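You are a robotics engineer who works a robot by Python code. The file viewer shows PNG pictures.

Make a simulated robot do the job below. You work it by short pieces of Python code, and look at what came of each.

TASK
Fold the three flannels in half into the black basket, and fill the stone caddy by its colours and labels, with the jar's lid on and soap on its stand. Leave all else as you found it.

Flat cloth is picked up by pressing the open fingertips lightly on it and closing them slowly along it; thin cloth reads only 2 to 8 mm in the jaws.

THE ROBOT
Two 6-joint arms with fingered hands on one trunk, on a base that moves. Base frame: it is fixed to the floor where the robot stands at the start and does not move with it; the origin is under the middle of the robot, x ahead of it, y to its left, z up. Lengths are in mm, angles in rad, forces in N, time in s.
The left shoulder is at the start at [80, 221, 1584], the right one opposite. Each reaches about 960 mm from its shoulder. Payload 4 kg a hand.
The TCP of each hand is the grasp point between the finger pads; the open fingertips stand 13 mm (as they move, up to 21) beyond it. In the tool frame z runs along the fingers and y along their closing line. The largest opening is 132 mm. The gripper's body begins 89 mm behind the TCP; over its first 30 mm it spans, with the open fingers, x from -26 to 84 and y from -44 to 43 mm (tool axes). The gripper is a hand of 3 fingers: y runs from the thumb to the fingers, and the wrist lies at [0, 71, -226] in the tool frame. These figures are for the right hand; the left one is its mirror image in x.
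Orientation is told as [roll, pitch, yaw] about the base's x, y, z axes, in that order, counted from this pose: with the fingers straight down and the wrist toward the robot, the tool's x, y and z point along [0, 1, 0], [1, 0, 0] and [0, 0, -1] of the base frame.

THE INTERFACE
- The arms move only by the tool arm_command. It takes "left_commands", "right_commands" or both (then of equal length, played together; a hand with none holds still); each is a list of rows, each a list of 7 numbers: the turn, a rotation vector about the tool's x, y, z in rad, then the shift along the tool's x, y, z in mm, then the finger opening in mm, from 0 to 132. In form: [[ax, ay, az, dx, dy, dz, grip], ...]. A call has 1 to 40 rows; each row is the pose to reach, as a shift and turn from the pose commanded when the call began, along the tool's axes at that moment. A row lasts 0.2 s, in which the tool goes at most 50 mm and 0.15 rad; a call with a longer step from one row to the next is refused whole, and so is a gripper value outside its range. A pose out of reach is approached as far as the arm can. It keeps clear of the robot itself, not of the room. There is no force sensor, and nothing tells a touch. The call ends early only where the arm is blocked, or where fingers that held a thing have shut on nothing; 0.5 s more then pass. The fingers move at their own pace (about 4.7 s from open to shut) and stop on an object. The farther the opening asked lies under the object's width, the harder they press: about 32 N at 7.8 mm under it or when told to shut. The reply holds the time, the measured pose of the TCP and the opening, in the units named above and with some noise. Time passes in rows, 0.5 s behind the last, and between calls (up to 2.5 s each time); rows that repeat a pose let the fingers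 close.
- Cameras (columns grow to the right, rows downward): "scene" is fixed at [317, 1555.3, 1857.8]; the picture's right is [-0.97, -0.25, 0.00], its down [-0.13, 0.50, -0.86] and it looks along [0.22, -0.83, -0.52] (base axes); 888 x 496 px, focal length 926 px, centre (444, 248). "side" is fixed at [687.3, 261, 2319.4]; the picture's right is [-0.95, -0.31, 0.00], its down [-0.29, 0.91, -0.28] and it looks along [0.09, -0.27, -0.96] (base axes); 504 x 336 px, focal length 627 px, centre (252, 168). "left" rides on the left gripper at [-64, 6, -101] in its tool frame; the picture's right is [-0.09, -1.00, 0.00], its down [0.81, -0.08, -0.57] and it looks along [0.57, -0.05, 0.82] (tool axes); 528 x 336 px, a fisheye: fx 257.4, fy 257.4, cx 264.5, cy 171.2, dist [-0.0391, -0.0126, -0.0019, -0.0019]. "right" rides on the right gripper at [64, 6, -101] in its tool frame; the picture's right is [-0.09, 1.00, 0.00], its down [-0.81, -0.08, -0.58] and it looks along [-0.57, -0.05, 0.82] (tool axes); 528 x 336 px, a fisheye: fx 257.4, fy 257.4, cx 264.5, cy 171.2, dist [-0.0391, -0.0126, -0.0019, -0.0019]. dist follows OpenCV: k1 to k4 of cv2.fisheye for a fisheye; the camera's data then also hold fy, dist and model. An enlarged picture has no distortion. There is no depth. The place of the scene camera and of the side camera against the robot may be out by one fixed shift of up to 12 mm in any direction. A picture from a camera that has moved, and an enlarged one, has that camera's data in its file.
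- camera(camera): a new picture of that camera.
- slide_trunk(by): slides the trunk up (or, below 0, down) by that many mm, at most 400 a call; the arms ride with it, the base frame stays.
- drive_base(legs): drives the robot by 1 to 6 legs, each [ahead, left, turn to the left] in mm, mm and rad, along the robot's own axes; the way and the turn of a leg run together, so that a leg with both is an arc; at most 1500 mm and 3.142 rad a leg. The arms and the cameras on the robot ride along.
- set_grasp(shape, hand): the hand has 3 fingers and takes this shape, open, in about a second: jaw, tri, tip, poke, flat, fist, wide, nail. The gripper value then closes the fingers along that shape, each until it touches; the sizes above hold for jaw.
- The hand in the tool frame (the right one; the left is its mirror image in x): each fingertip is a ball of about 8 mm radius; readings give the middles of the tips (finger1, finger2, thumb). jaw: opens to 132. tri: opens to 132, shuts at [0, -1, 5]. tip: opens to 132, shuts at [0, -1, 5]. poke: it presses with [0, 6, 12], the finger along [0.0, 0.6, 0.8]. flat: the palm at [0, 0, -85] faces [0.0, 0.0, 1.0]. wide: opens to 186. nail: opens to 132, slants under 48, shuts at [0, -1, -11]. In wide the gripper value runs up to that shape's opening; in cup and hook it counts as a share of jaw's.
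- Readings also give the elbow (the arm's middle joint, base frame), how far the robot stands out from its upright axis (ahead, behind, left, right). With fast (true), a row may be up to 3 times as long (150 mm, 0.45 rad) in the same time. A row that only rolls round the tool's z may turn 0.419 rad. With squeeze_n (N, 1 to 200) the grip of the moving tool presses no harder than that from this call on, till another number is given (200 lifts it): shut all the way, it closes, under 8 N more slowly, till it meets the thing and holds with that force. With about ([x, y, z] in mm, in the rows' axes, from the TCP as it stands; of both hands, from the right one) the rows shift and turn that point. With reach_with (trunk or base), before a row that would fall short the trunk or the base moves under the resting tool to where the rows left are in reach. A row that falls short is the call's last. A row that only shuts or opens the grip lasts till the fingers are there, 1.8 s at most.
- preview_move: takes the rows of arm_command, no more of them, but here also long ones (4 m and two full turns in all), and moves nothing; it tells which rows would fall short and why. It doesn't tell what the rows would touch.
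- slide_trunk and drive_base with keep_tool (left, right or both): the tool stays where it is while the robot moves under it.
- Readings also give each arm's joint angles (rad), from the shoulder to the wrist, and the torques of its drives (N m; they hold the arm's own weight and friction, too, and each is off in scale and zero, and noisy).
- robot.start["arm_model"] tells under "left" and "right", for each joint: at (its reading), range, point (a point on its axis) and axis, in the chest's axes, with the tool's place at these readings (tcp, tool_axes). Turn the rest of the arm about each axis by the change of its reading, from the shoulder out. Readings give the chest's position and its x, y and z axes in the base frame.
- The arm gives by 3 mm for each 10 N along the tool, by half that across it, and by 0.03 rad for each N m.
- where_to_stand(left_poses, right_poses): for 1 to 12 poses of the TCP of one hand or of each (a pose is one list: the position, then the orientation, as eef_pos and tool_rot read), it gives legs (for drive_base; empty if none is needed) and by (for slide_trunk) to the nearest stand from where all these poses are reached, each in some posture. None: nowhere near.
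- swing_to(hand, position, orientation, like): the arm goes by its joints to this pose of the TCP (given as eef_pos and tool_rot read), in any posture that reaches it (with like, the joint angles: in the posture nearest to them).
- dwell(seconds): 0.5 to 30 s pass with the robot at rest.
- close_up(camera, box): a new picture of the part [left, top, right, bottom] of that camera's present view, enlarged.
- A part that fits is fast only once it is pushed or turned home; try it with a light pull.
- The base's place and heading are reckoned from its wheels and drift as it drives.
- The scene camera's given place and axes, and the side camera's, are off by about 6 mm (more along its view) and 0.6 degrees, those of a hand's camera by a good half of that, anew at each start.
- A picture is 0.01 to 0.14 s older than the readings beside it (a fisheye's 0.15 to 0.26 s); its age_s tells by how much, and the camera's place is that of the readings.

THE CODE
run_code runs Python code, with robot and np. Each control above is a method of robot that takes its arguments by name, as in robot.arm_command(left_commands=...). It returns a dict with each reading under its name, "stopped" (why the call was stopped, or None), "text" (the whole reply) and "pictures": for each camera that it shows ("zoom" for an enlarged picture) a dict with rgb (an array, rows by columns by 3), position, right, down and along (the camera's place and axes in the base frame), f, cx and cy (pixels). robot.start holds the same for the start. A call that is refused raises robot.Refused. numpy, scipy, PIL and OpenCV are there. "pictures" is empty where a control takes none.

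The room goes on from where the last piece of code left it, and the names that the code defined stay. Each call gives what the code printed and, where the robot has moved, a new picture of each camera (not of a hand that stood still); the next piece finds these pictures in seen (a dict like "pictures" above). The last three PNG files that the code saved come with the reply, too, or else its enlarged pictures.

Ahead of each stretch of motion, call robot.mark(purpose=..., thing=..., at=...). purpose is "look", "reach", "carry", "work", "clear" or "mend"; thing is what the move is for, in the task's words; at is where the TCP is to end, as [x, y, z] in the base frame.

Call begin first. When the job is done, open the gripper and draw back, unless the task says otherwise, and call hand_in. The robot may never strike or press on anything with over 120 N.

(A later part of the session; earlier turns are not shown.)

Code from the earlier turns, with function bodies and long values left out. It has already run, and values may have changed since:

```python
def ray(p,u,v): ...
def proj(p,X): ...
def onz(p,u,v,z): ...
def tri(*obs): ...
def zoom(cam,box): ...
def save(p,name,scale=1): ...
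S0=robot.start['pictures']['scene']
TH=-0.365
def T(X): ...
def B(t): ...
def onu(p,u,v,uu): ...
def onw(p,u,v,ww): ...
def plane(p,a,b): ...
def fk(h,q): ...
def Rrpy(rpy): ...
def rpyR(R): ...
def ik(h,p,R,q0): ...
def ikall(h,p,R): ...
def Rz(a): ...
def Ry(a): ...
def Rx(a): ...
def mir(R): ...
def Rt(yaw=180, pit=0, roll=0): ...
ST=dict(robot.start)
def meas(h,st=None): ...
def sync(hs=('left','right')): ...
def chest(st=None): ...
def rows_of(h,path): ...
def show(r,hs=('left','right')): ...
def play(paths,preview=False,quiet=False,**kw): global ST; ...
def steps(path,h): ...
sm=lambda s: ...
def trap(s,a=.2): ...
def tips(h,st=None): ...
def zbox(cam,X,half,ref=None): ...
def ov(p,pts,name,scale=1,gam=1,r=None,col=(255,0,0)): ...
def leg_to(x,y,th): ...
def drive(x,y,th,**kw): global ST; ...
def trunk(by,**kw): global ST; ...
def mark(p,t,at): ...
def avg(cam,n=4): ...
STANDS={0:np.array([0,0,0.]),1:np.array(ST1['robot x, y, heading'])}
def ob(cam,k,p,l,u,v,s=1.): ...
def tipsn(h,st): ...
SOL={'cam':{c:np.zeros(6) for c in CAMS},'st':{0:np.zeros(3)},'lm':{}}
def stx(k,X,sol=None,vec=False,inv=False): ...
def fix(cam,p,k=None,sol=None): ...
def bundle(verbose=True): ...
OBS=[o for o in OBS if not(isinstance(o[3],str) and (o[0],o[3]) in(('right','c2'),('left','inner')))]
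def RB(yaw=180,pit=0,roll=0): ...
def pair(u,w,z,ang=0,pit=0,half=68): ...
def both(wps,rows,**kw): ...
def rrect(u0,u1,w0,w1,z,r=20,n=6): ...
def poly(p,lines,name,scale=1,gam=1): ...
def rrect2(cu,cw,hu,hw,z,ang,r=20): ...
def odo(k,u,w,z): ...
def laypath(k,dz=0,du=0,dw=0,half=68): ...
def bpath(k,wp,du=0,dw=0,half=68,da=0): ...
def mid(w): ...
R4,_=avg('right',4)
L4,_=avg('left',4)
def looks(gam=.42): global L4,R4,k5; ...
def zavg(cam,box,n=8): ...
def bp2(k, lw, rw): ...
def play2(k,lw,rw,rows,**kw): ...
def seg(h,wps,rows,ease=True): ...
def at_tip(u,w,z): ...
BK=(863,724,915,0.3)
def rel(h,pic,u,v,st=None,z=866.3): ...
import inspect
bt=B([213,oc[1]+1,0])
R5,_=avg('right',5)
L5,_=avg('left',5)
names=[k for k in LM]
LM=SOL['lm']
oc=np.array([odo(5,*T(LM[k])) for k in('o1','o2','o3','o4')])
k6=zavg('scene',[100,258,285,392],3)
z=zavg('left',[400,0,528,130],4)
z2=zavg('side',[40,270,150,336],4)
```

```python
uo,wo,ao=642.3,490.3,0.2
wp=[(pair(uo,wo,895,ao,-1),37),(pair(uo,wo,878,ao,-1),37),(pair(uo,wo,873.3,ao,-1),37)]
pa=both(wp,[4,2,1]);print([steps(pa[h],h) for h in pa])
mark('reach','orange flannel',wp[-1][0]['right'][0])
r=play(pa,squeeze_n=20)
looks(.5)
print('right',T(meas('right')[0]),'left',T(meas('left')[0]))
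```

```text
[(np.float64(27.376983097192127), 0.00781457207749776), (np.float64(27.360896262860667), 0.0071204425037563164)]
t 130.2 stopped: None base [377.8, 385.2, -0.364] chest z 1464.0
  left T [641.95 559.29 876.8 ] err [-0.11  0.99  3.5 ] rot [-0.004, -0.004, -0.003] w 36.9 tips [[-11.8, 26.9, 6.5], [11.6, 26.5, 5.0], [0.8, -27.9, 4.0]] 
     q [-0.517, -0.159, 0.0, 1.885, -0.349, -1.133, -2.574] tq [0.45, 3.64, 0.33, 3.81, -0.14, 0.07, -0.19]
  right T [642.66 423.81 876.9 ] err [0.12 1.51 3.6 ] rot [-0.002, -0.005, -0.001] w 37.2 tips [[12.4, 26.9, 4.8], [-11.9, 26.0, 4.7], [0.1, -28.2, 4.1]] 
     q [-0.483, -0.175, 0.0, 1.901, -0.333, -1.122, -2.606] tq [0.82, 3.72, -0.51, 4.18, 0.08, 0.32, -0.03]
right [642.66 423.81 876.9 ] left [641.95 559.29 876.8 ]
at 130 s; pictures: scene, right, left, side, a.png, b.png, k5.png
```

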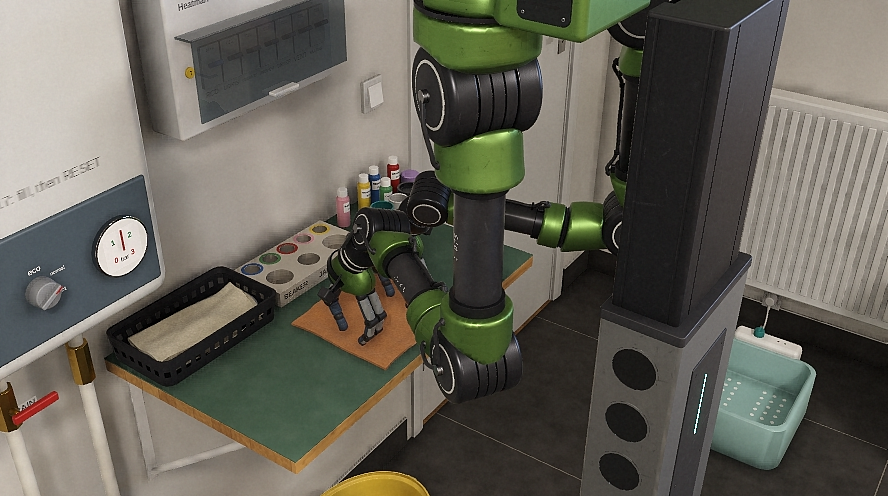

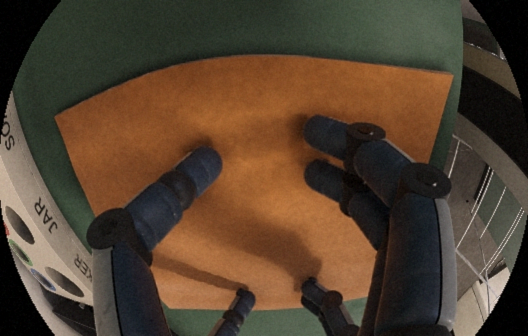

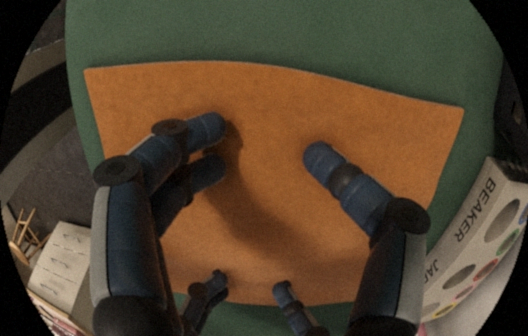

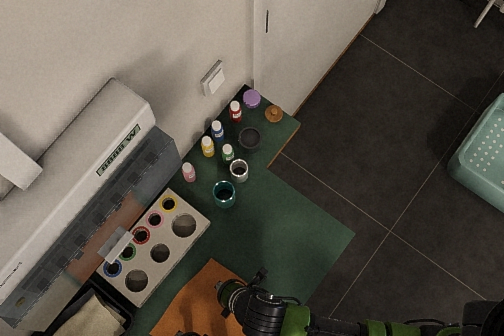

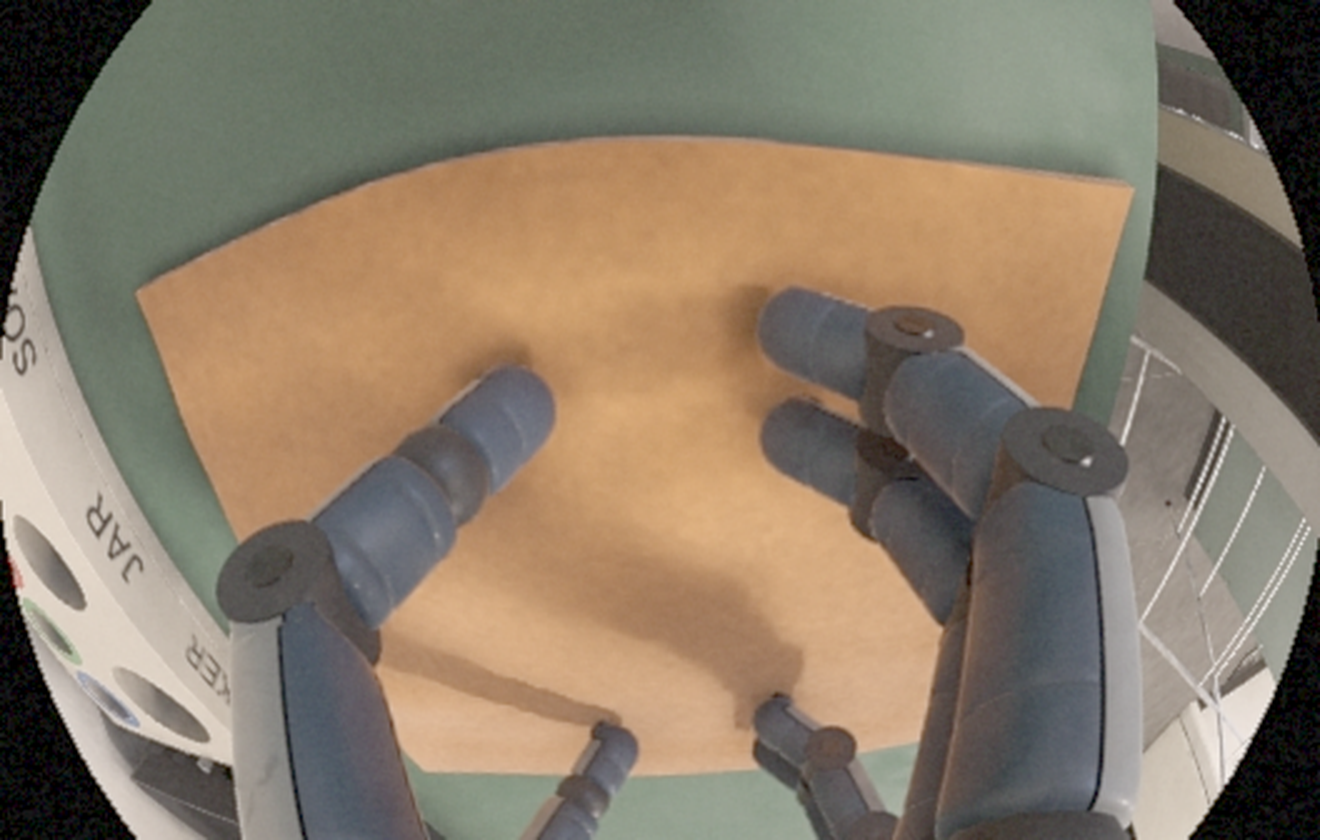

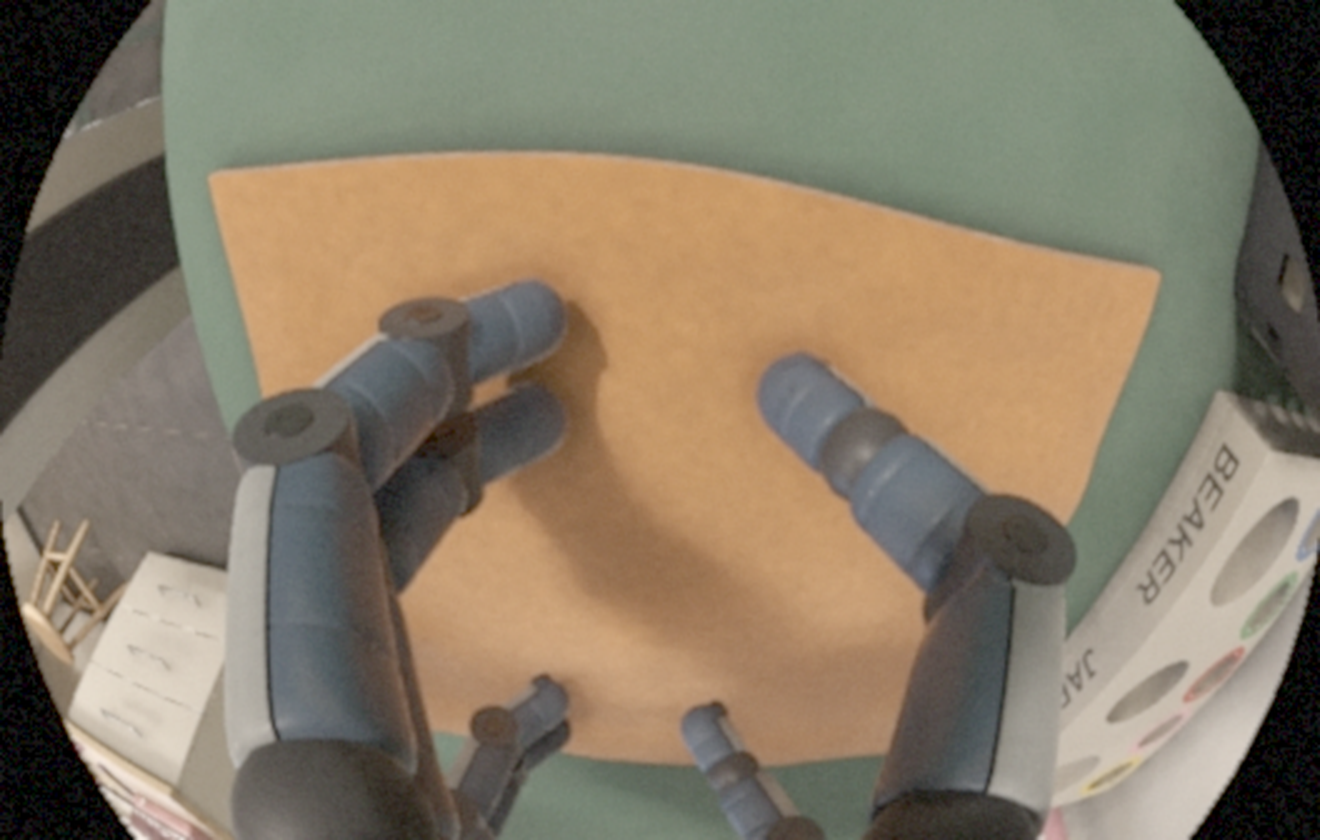

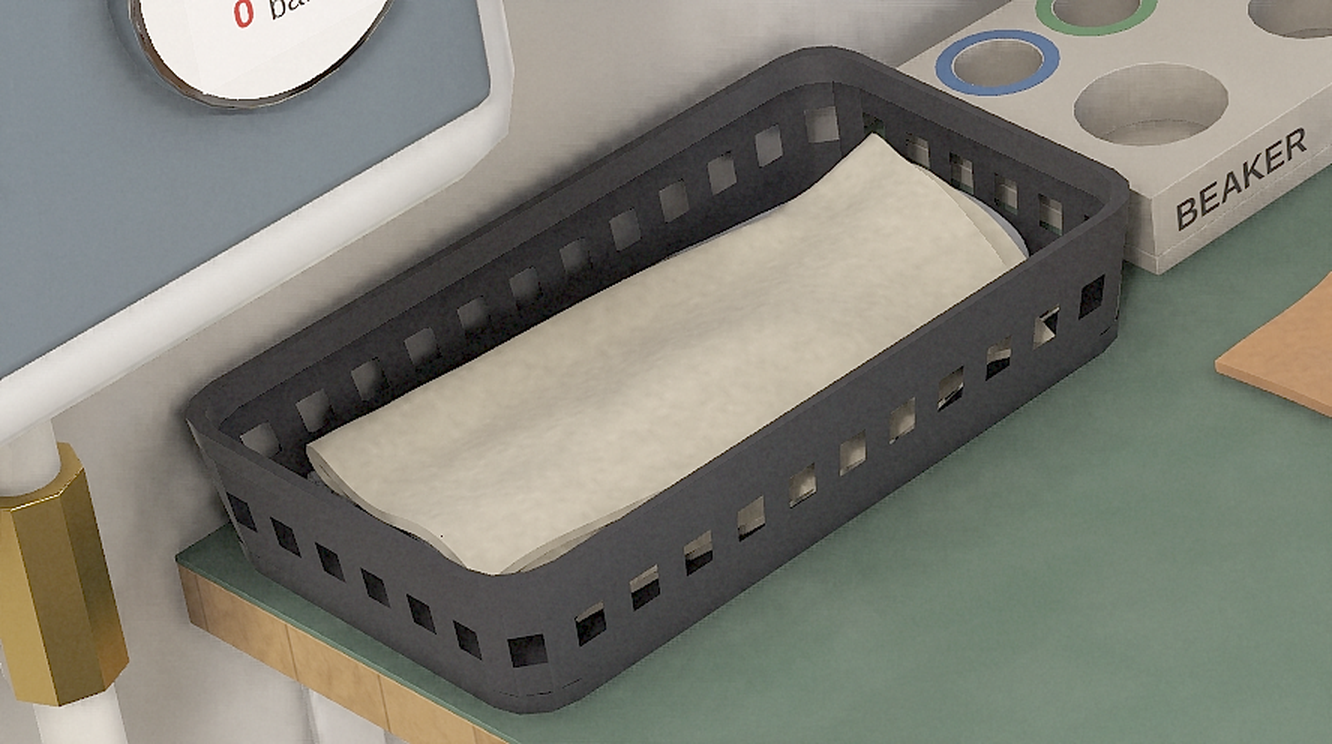

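```python
print('right',[rel('right',R4,x/2.5,y/2.5).round(1) for x,y in[(137,293),(1133,189)]])
print('left',[rel('left',L4,x/2.5,y/2.5).round(1) for x,y in[(210,177),(1159,274)]])
wp=[(pair(uo,wo,873.8,ao,-1),0)]
pa=both(wp,[9]); 
for h in pa: pa[h]+= [pa[h][-1]]*1
mark('work','orange flannel',wp[-1][0]['right'][0])
r=play(pa,squeeze_n=20)
looks(.5)
```

```text
right [array([118.2,  39. ]), array([-103.3,   38.9])]
left [array([-102.4,  -41.8]), array([115.9, -42.2])]
t 133.7 stopped: None base [377.8, 385.2, -0.364] chest z 1463.6
  left T [641.64 559.27 874.5 ] err [-0.43  0.97  0.7 ] rot [-0.0, -0.0, -0.001] w 10.8 tips [[-11.6, 9.4, 2.8], [12.0, 9.1, 3.2], [0.4, -5.9, 0.4]] 
     q [-0.518, -0.159, 0.0, 1.881, -0.351, -1.133, -2.573] tq [-0.08, 5.35, -0.18, 5.79, -0.46, 0.46, -0.2]
  right T [642.13 423.51 875.  ] err [-0.41  1.21  1.2 ] rot [-0.0, -0.0, -0.001] w 10.5 tips [[11.7, 7.7, 3.4], [-12.2, 8.1, 3.3], [0.7, -5.6, -0.8]] 
     q [-0.483, -0.175, 0.0, 1.897, -0.332, -1.124, -2.606] tq [0.62, 5.61, -0.24, 6.13, -0.29, 0.56, -0.11]
at 134 s; pictures: scene, right, left, side, a.png, b.png, k5.png
```

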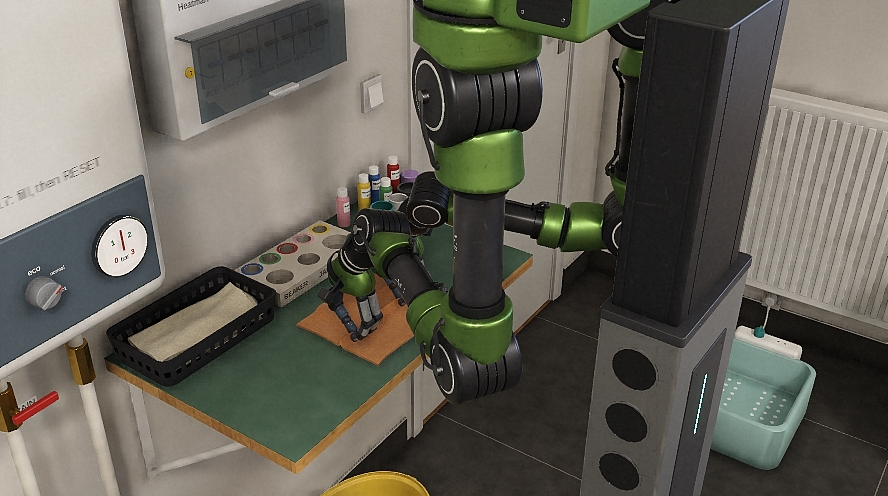

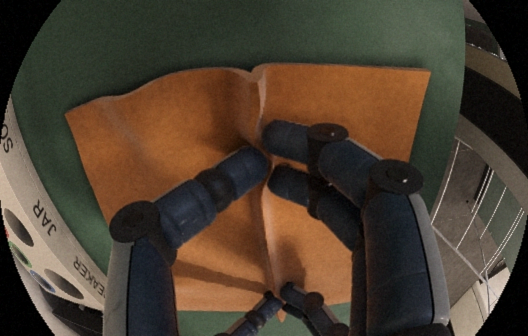

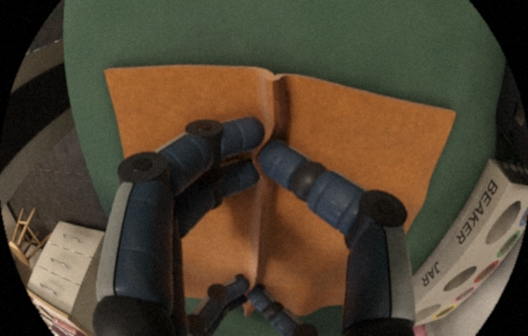

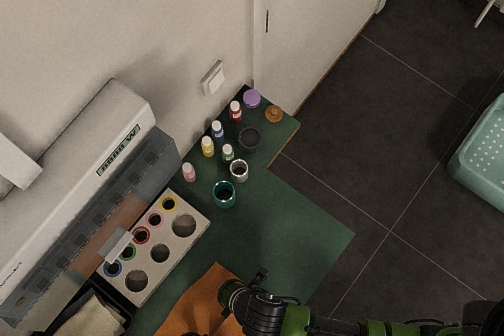

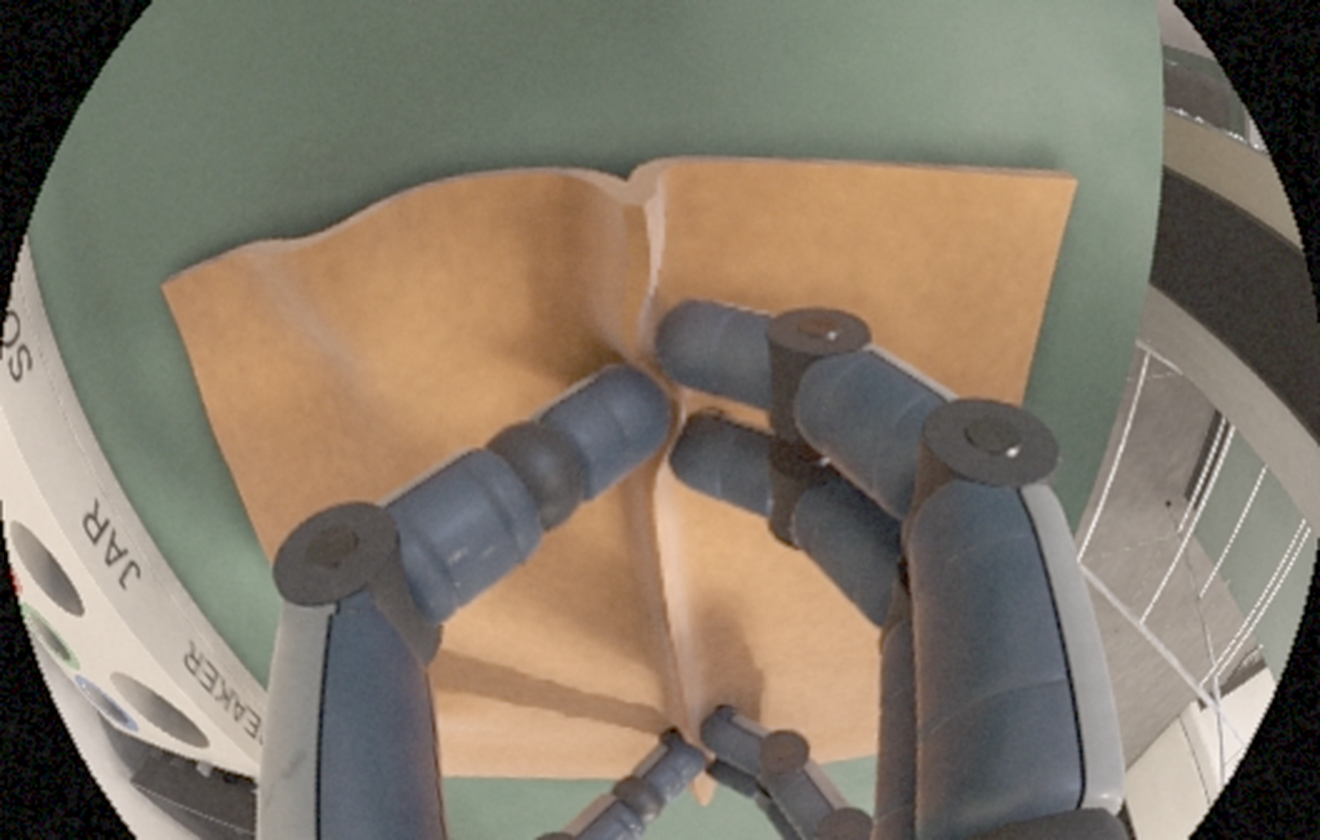

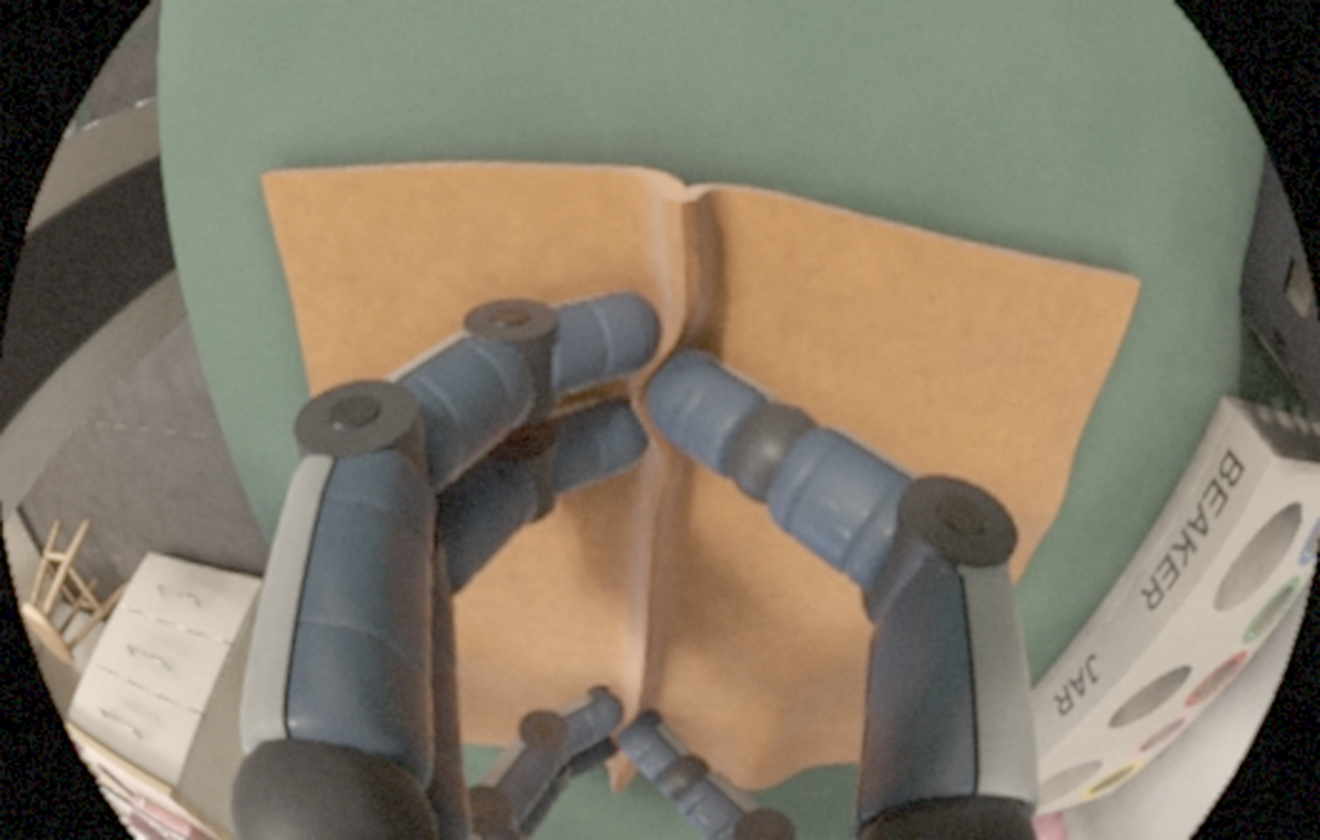

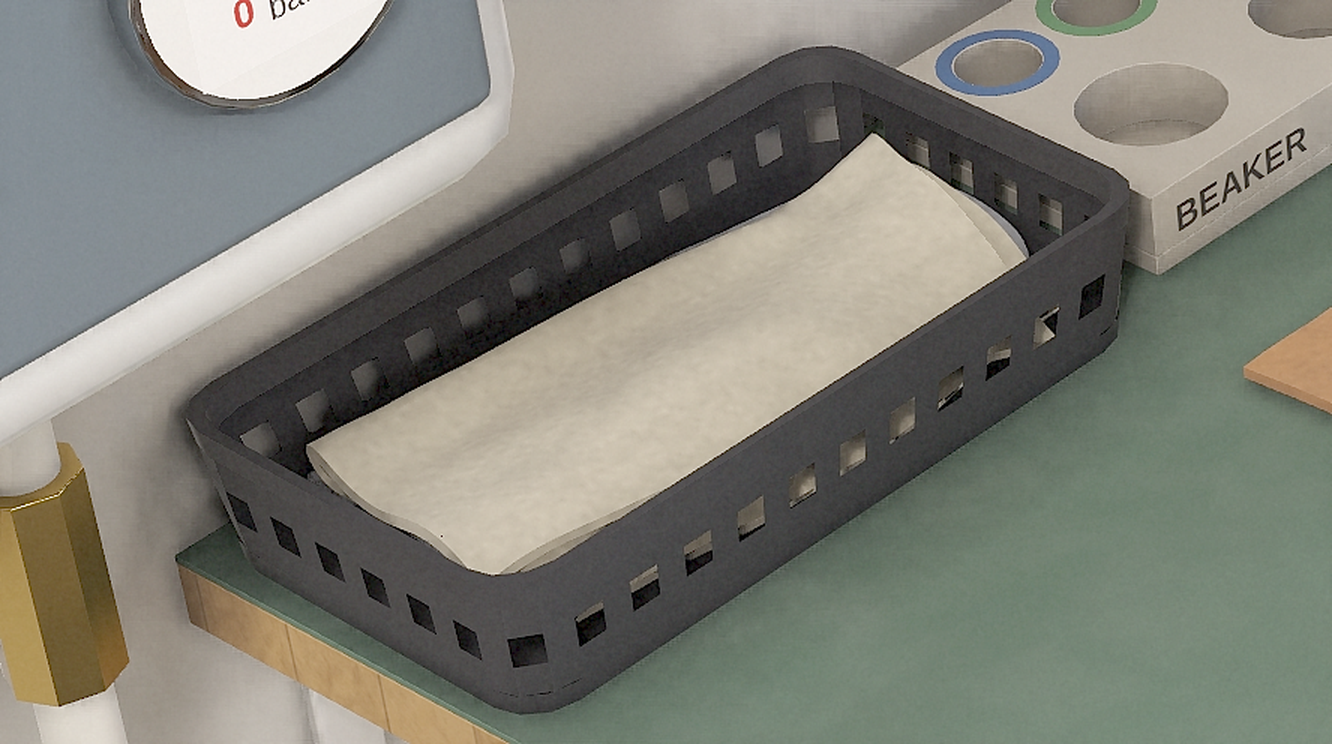

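```python
print('right',[rel('right',R4,x/2.5,y/2.5).round(1) for x,y in[(164,287),(1077,180)]])
print('left',[rel('left',L4,x/2.5,y/2.5).round(1) for x,y in[(263,176),(1139,284)]])
wp=[(pair(uo,wo,895,ao,-1),0),(pair(uo+2,wo,960,ao,0),0),(pair(uo+5,wo,995,ao,0),0)]
pa=both(wp,[3,3,3])
mark('carry','orange flannel',wp[-1][0]['right'][0])
r=play(pa,squeeze_n=22)
looks(.5)
c=proj(fix('scene',S0),B([645,492,940]));z=zoom('scene',[c[0]-80,c[1]-60,c[0]+80,c[1]+60]);ov(z,[],'k5.png',1.2,.6)
```

```text
right [array([104.6,  38.6]), array([-85. ,  39.2])]
left [array([-85.1, -40.9]), array([107.1, -38.5])]
t 136.2 stopped: None base [377.8, 385.2, -0.364] chest z 1463.6
  left T [646.68 559.81 995.  ] err [-0.39  1.51  0.  ] rot [-0.001, 0.005, -0.001] w 8.2 tips [[-11.4, 7.9, 3.4], [11.8, 7.9, 3.3], [0.4, -5.9, 0.4]] 
     q [-0.513, -0.086, 0.0, 2.169, -0.319, -1.459, -2.697] tq [0.21, 7.35, -0.34, 6.55, -0.46, 0.41, -0.2]
  right T [647.67 424.13 994.8 ] err [ 0.14  1.83 -0.2 ] rot [-0.0, 0.005, -0.002] w 8.8 tips [[11.7, 7.7, 3.4], [-12.2, 8.1, 3.3], [0.7, -5.6, -0.8]] 
     q [-0.482, -0.098, 0.0, 2.182, -0.305, -1.456, -2.721] tq [0.88, 7.95, 0.01, 6.06, -0.39, 0.53, -0.11]
at 139 s; pictures: scene, right, left, side, a.png, b.png, k5.png
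```

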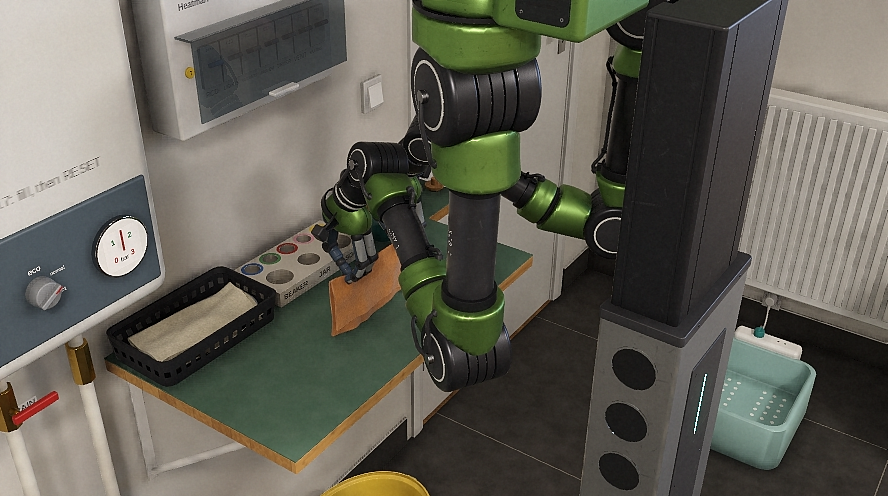

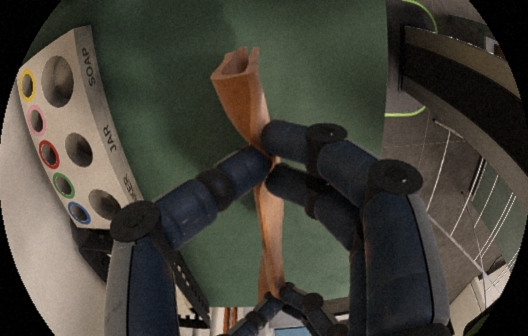

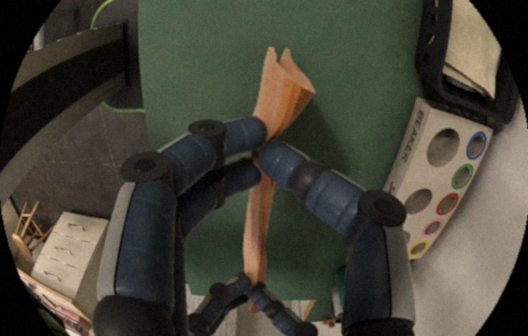

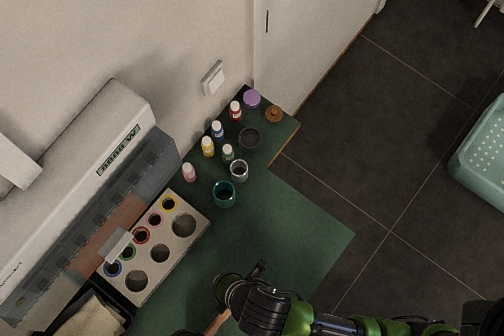

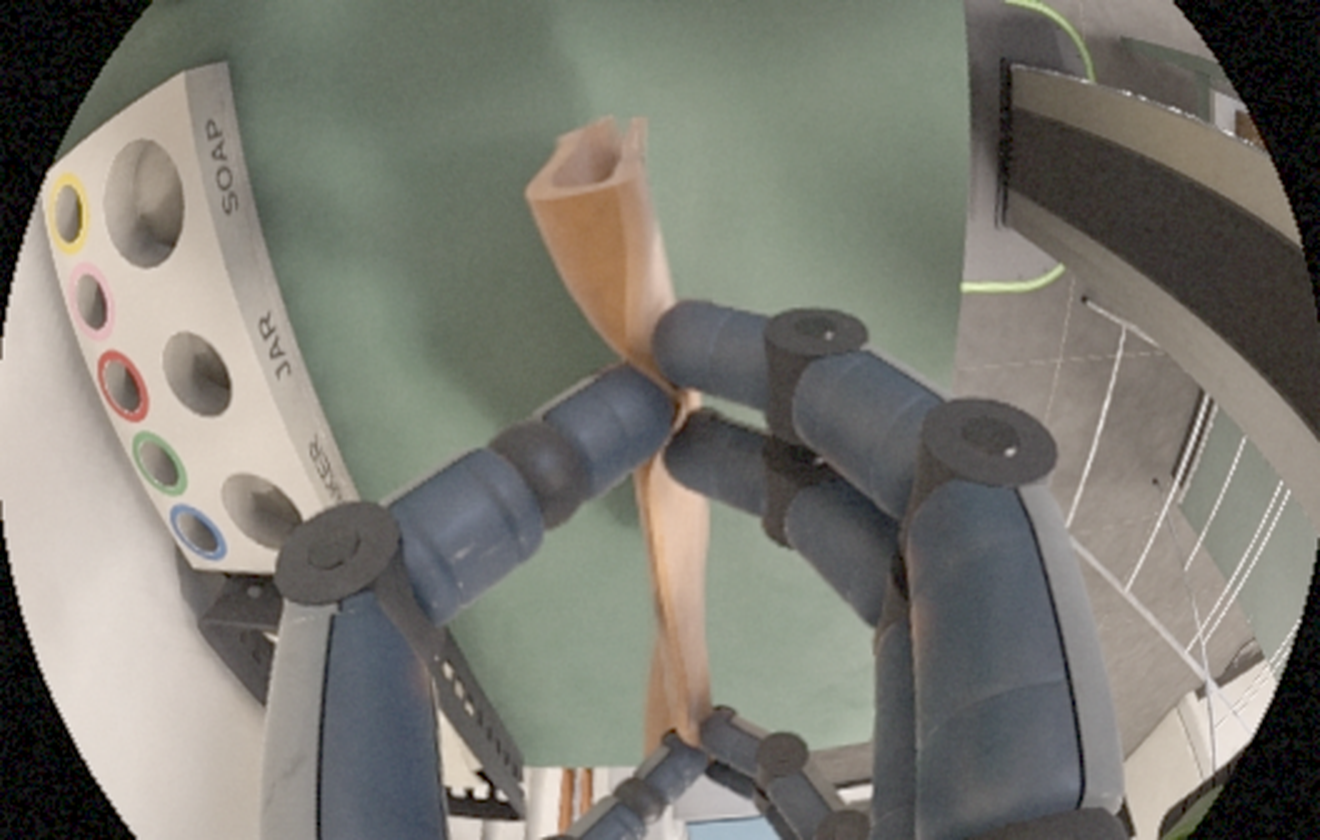

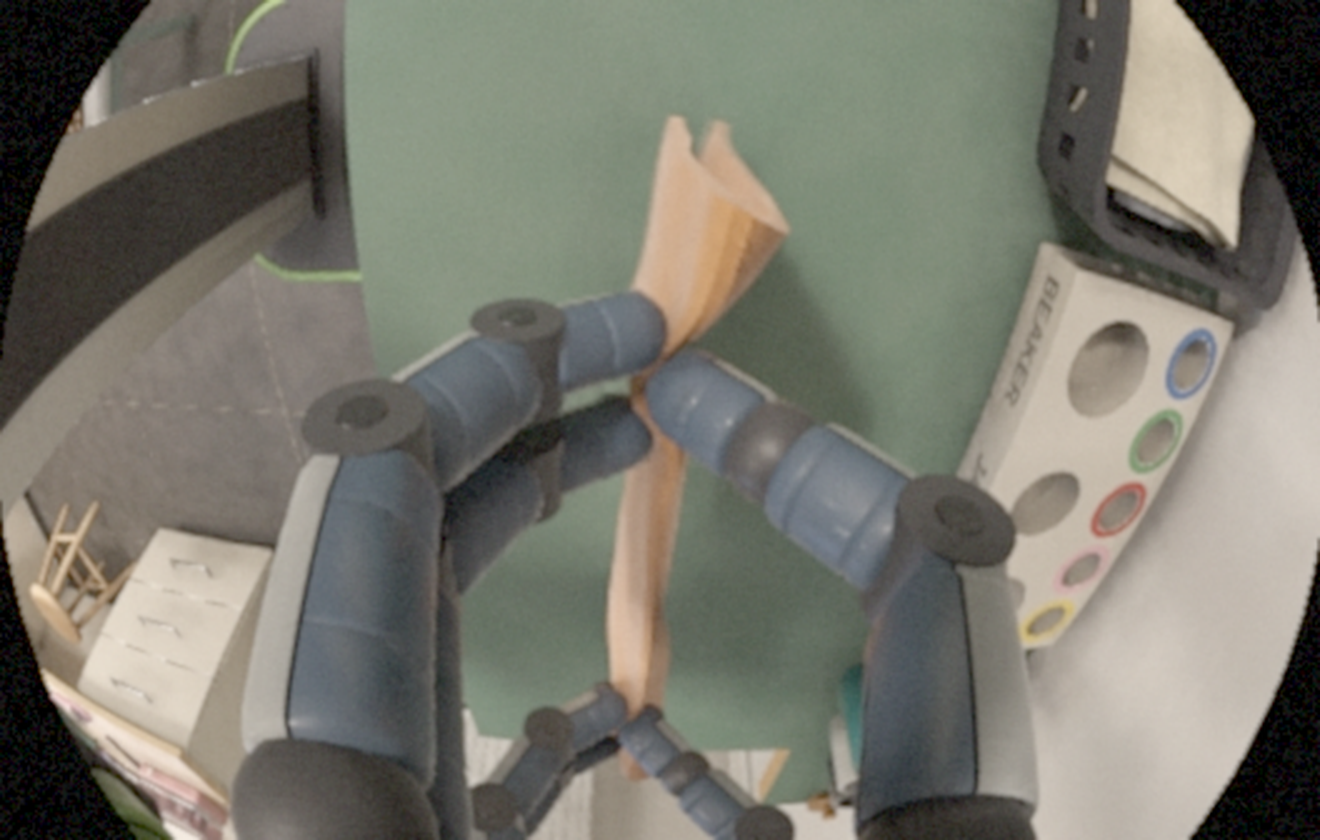

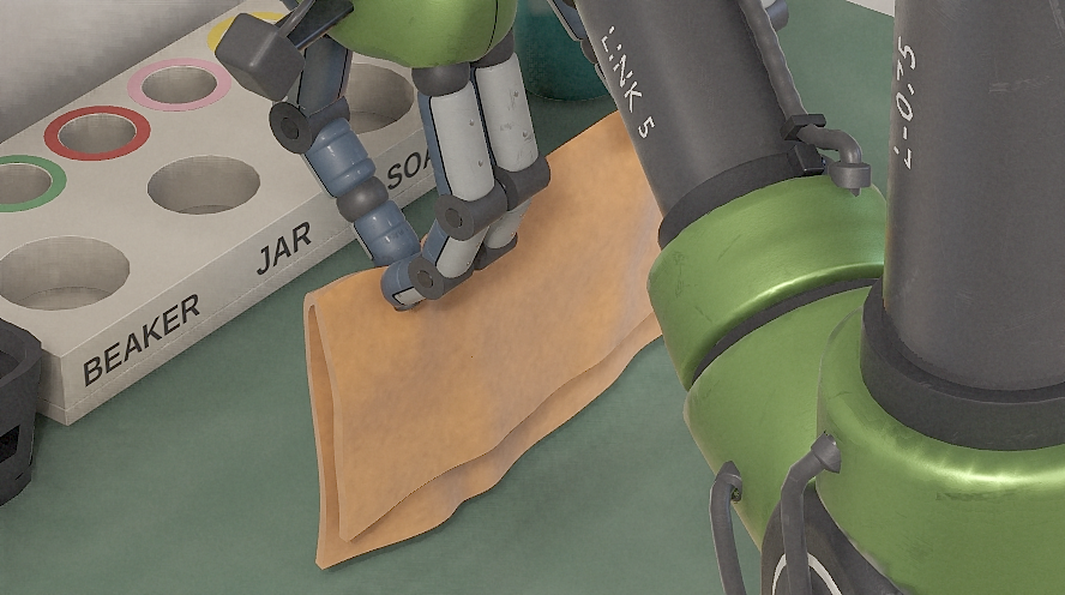

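```python
bt=B([212,721,0])
o=odo(5,BK[0],BK[1],0)
mark('carry','orange flannel',B([647,o[1]-68,995]))
r=drive(bt[0],bt[1],TH)
STANDS[6]=np.array(ST['robot x, y, heading'],float);SOL['st'][6]=SOL['st'][5].copy()
print(T(np.r_[STANDS[6][:2],0]))
R6,_=avg('right',5);L6,_=avg('left',5)
names=[k for k in LM if k[0] in 'hct']
for cam,p,nm in(('right',R6,'a.png'),('left',L6,'b.png')):
    q=fix(cam,p,6)
    poly(q,[rrect2(BK[0],BK[1],915,BK[3],79,133,18)] if False else [[B([BK[0]+a*79,BK[1]+b*133,915]) for a,b in[(-1,-1),(-1,-.5),(-1,0),(-1,.5),(-1,1),(0,1),(1,1),(1,.5),(1,0),(1,-.5),(1,-1),(0,-1)]],[B([527,862,860.4]),B([600,862,860.4]),B([700,862,860.4]),B([527,862,860.4]),B([527,780,860.4]),B([527,700,860.4])],[LM['c3'],LM['c3']-[0,0,32]]],nm,2.5,.45)
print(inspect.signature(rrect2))
print([(o[0],o[1],o[3]) for o in OBS if o[1] in(2,4) and isinstance(o[3],str)])
```

```text
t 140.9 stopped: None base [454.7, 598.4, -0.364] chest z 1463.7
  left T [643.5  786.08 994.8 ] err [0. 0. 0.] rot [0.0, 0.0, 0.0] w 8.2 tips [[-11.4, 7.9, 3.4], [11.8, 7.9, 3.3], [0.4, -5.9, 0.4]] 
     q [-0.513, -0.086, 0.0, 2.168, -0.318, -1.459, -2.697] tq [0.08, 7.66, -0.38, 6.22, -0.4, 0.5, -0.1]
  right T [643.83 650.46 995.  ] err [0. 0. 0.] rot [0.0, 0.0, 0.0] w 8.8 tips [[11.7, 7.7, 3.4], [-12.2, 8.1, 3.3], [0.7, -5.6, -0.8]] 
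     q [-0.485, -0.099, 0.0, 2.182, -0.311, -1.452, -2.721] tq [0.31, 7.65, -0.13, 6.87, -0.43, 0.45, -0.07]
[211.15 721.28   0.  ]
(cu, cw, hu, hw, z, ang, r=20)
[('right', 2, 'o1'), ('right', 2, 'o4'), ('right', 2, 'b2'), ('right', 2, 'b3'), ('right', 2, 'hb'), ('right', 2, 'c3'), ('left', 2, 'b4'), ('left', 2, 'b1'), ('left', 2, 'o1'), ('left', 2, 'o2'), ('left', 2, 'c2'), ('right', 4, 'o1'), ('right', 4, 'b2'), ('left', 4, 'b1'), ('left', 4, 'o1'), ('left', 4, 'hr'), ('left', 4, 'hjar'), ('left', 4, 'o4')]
at 141 s; pictures: scene, right, left, side, a.png, b.png
```

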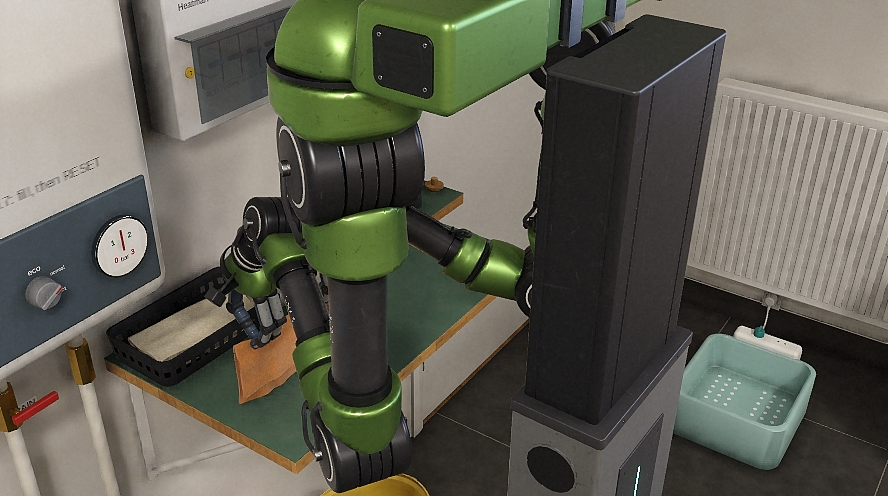

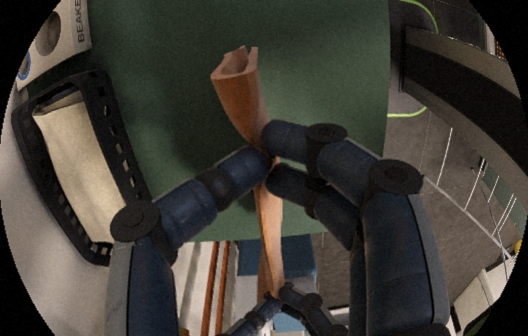

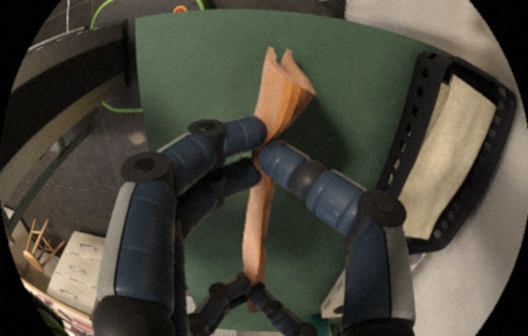

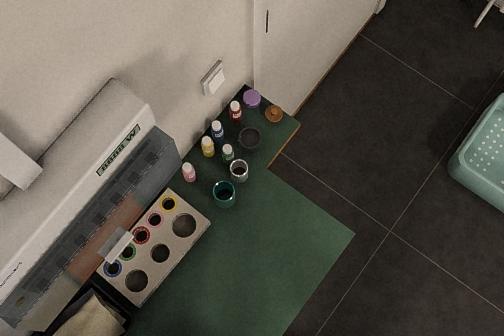

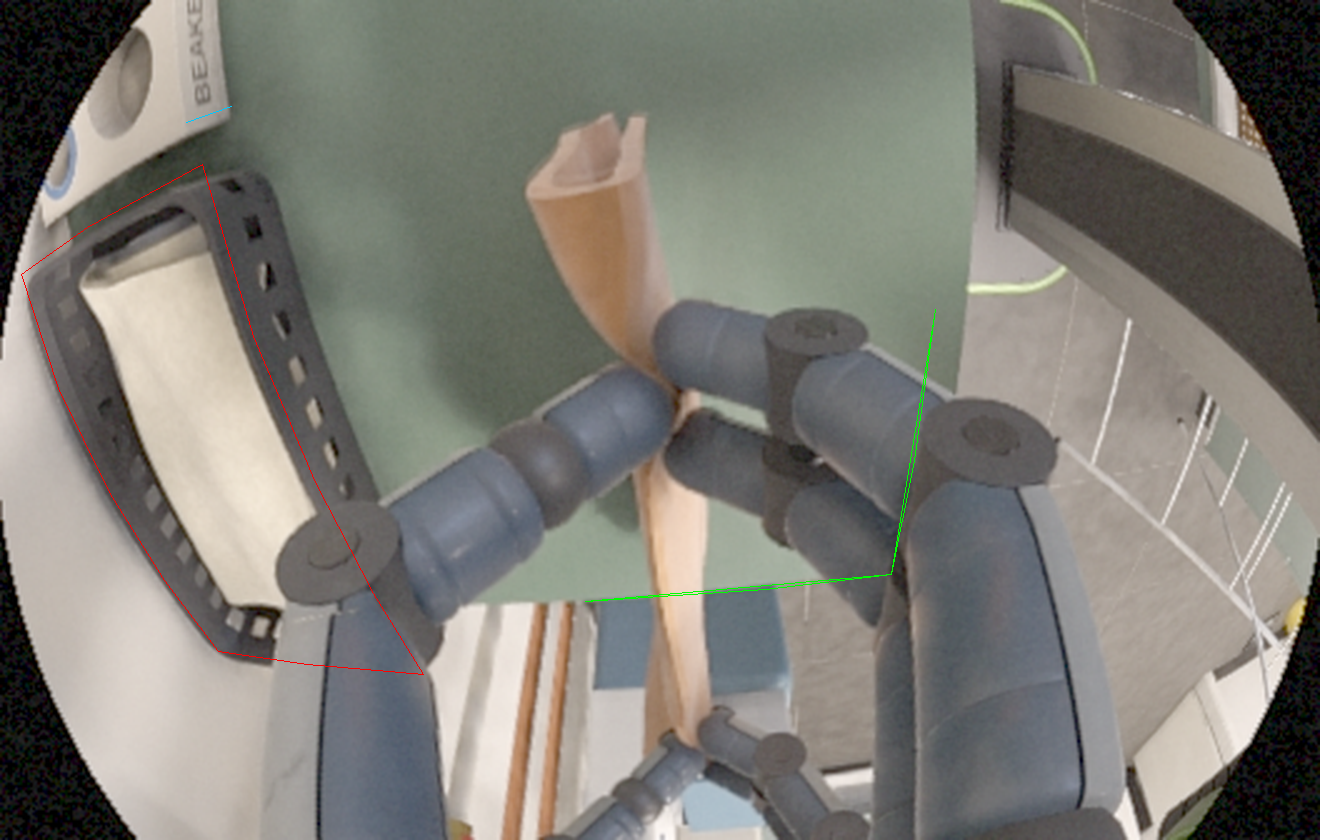

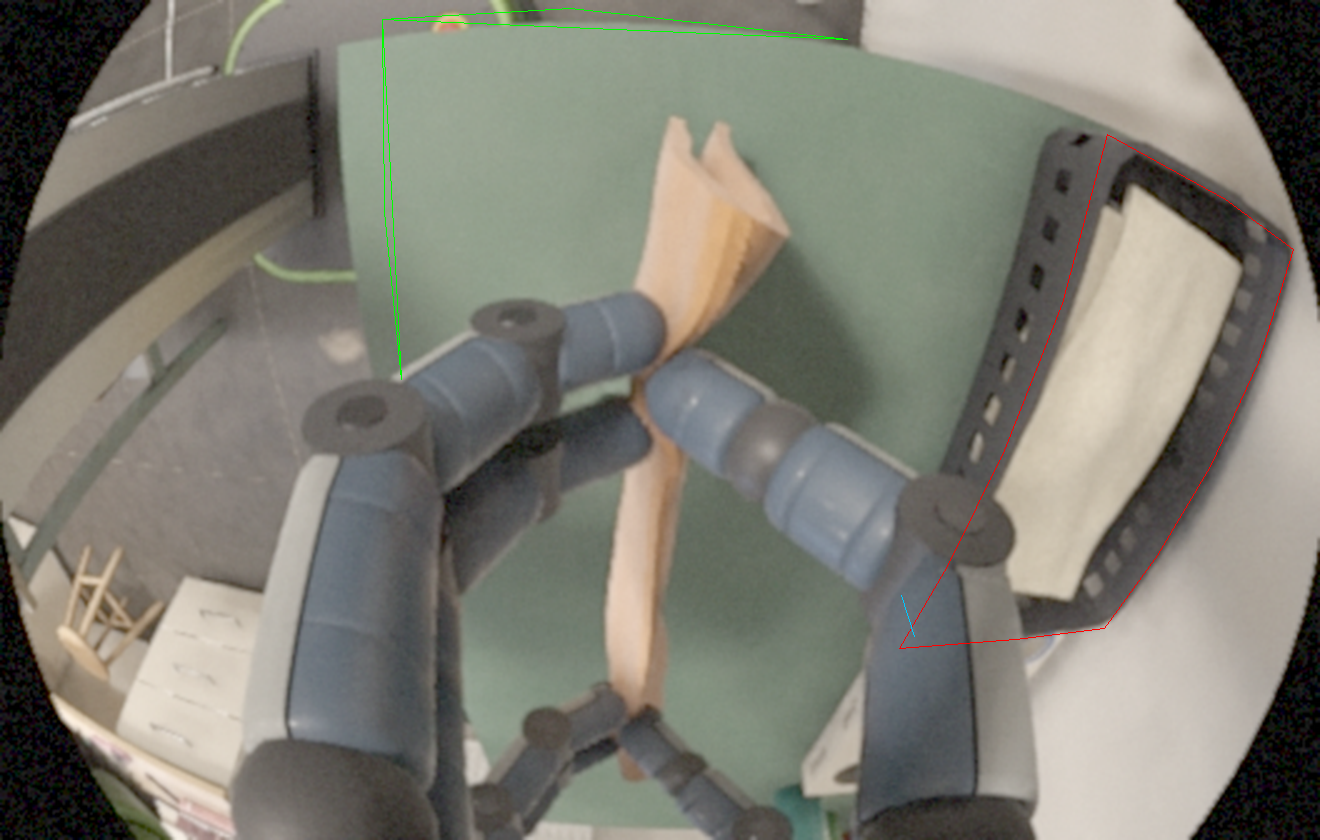

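```python
for l,(x,y) in dict(c3=(189,131),hbeaker=(120,83),hb=(60,163)).items(): ob('right',6,R6,l,x/2.5,y/2.5,.8)
bundle();LM=SOL['lm']
for cam,p,nm in(('right',R6,'a.png'),('left',L6,'b.png')):
    q=fix(cam,p,6)
    poly(q,[rrect2(BK[0],BK[1],79,133,915,BK[3]),rrect2(BK[0],BK[1],72,126,915,BK[3],14),[LM['c3'],LM['c3']-[0,0,32]],[LM['c2'],LM['c2']-[0,0,32]]],nm,2.5,.45)
Rq,Lq,Kq=fix('right',R6,6),fix('left',L6,6),fix('scene',k6)
# beige: far right fold corner, far left fold corner
print(tri((Rq,82/2.5,287/2.5),(Kq,876/1.5,133/1.5),(fix('side',z2),503/2,274/2),(Lq,1073/2.5,600/2.5)))
for a in [((Rq,82/2.5,287/2.5),(Kq,876/1.5,133/1.5),(fix('side',z2),503/2,274/2)),((Lq,1243/2.5,266/2.5),(Kq,307/1.5,445/1.5))]:
    X=tri(*a);print(T(X[0]),X[1:])
```

```text
rms 0.6700305347058229 [('left', 1, 'g4', [-2.4, 0.7]), ('left', 1, 'hsoap', [2.7, 0.2]), ('left', 1, 'hjar', [2.4, 0.1]), ('left', 1, 'tcorner', [-1.2, 2.3]), ('left', 1, 'c2', [-2.3, -2.1]), ('left', 4, 'o4', [-2.3, 1.7])]
scene [ 3.41 -1.77 10.12] [-2.78  4.63 -9.29]
side [ 1.22 -2.06  3.09] [-3.63 -1.12 -1.92]
right [ 0.65 -1.89  5.67] [2.68 3.78 1.77]
left [-0.54  2.68 -2.57] [-5.26  1.31  1.77]
{0: [0.0, 0.0, 0.0], 1: [1.0, 2.2, -0.4], 2: [-2.2, 1.3, -1.2], 3: [-1.2, 5.3, -2.0], 4: [-7.2, 1.9, 0.5], 5: [-2.8, 5.5, -3.3], 6: [0.5, 6.4, -14.5]} {'cloth': np.float64(866.2587850552811), 'table': np.float64(860.3496127031251), 'caddy': np.float64(892.7559468809287)}
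sd z [0.64 0.87 0.74]
(array([1057.47,  247.75,  904.23]), [1.7, 2.4, 1.3, 2.8])
[899.74 608.9  902.28] ([1.6, 1.4, 1.2],)
[921.74 825.39 894.41] ([2.0, 2.0],)
at 141 s; pictures: a.png, b.png
```

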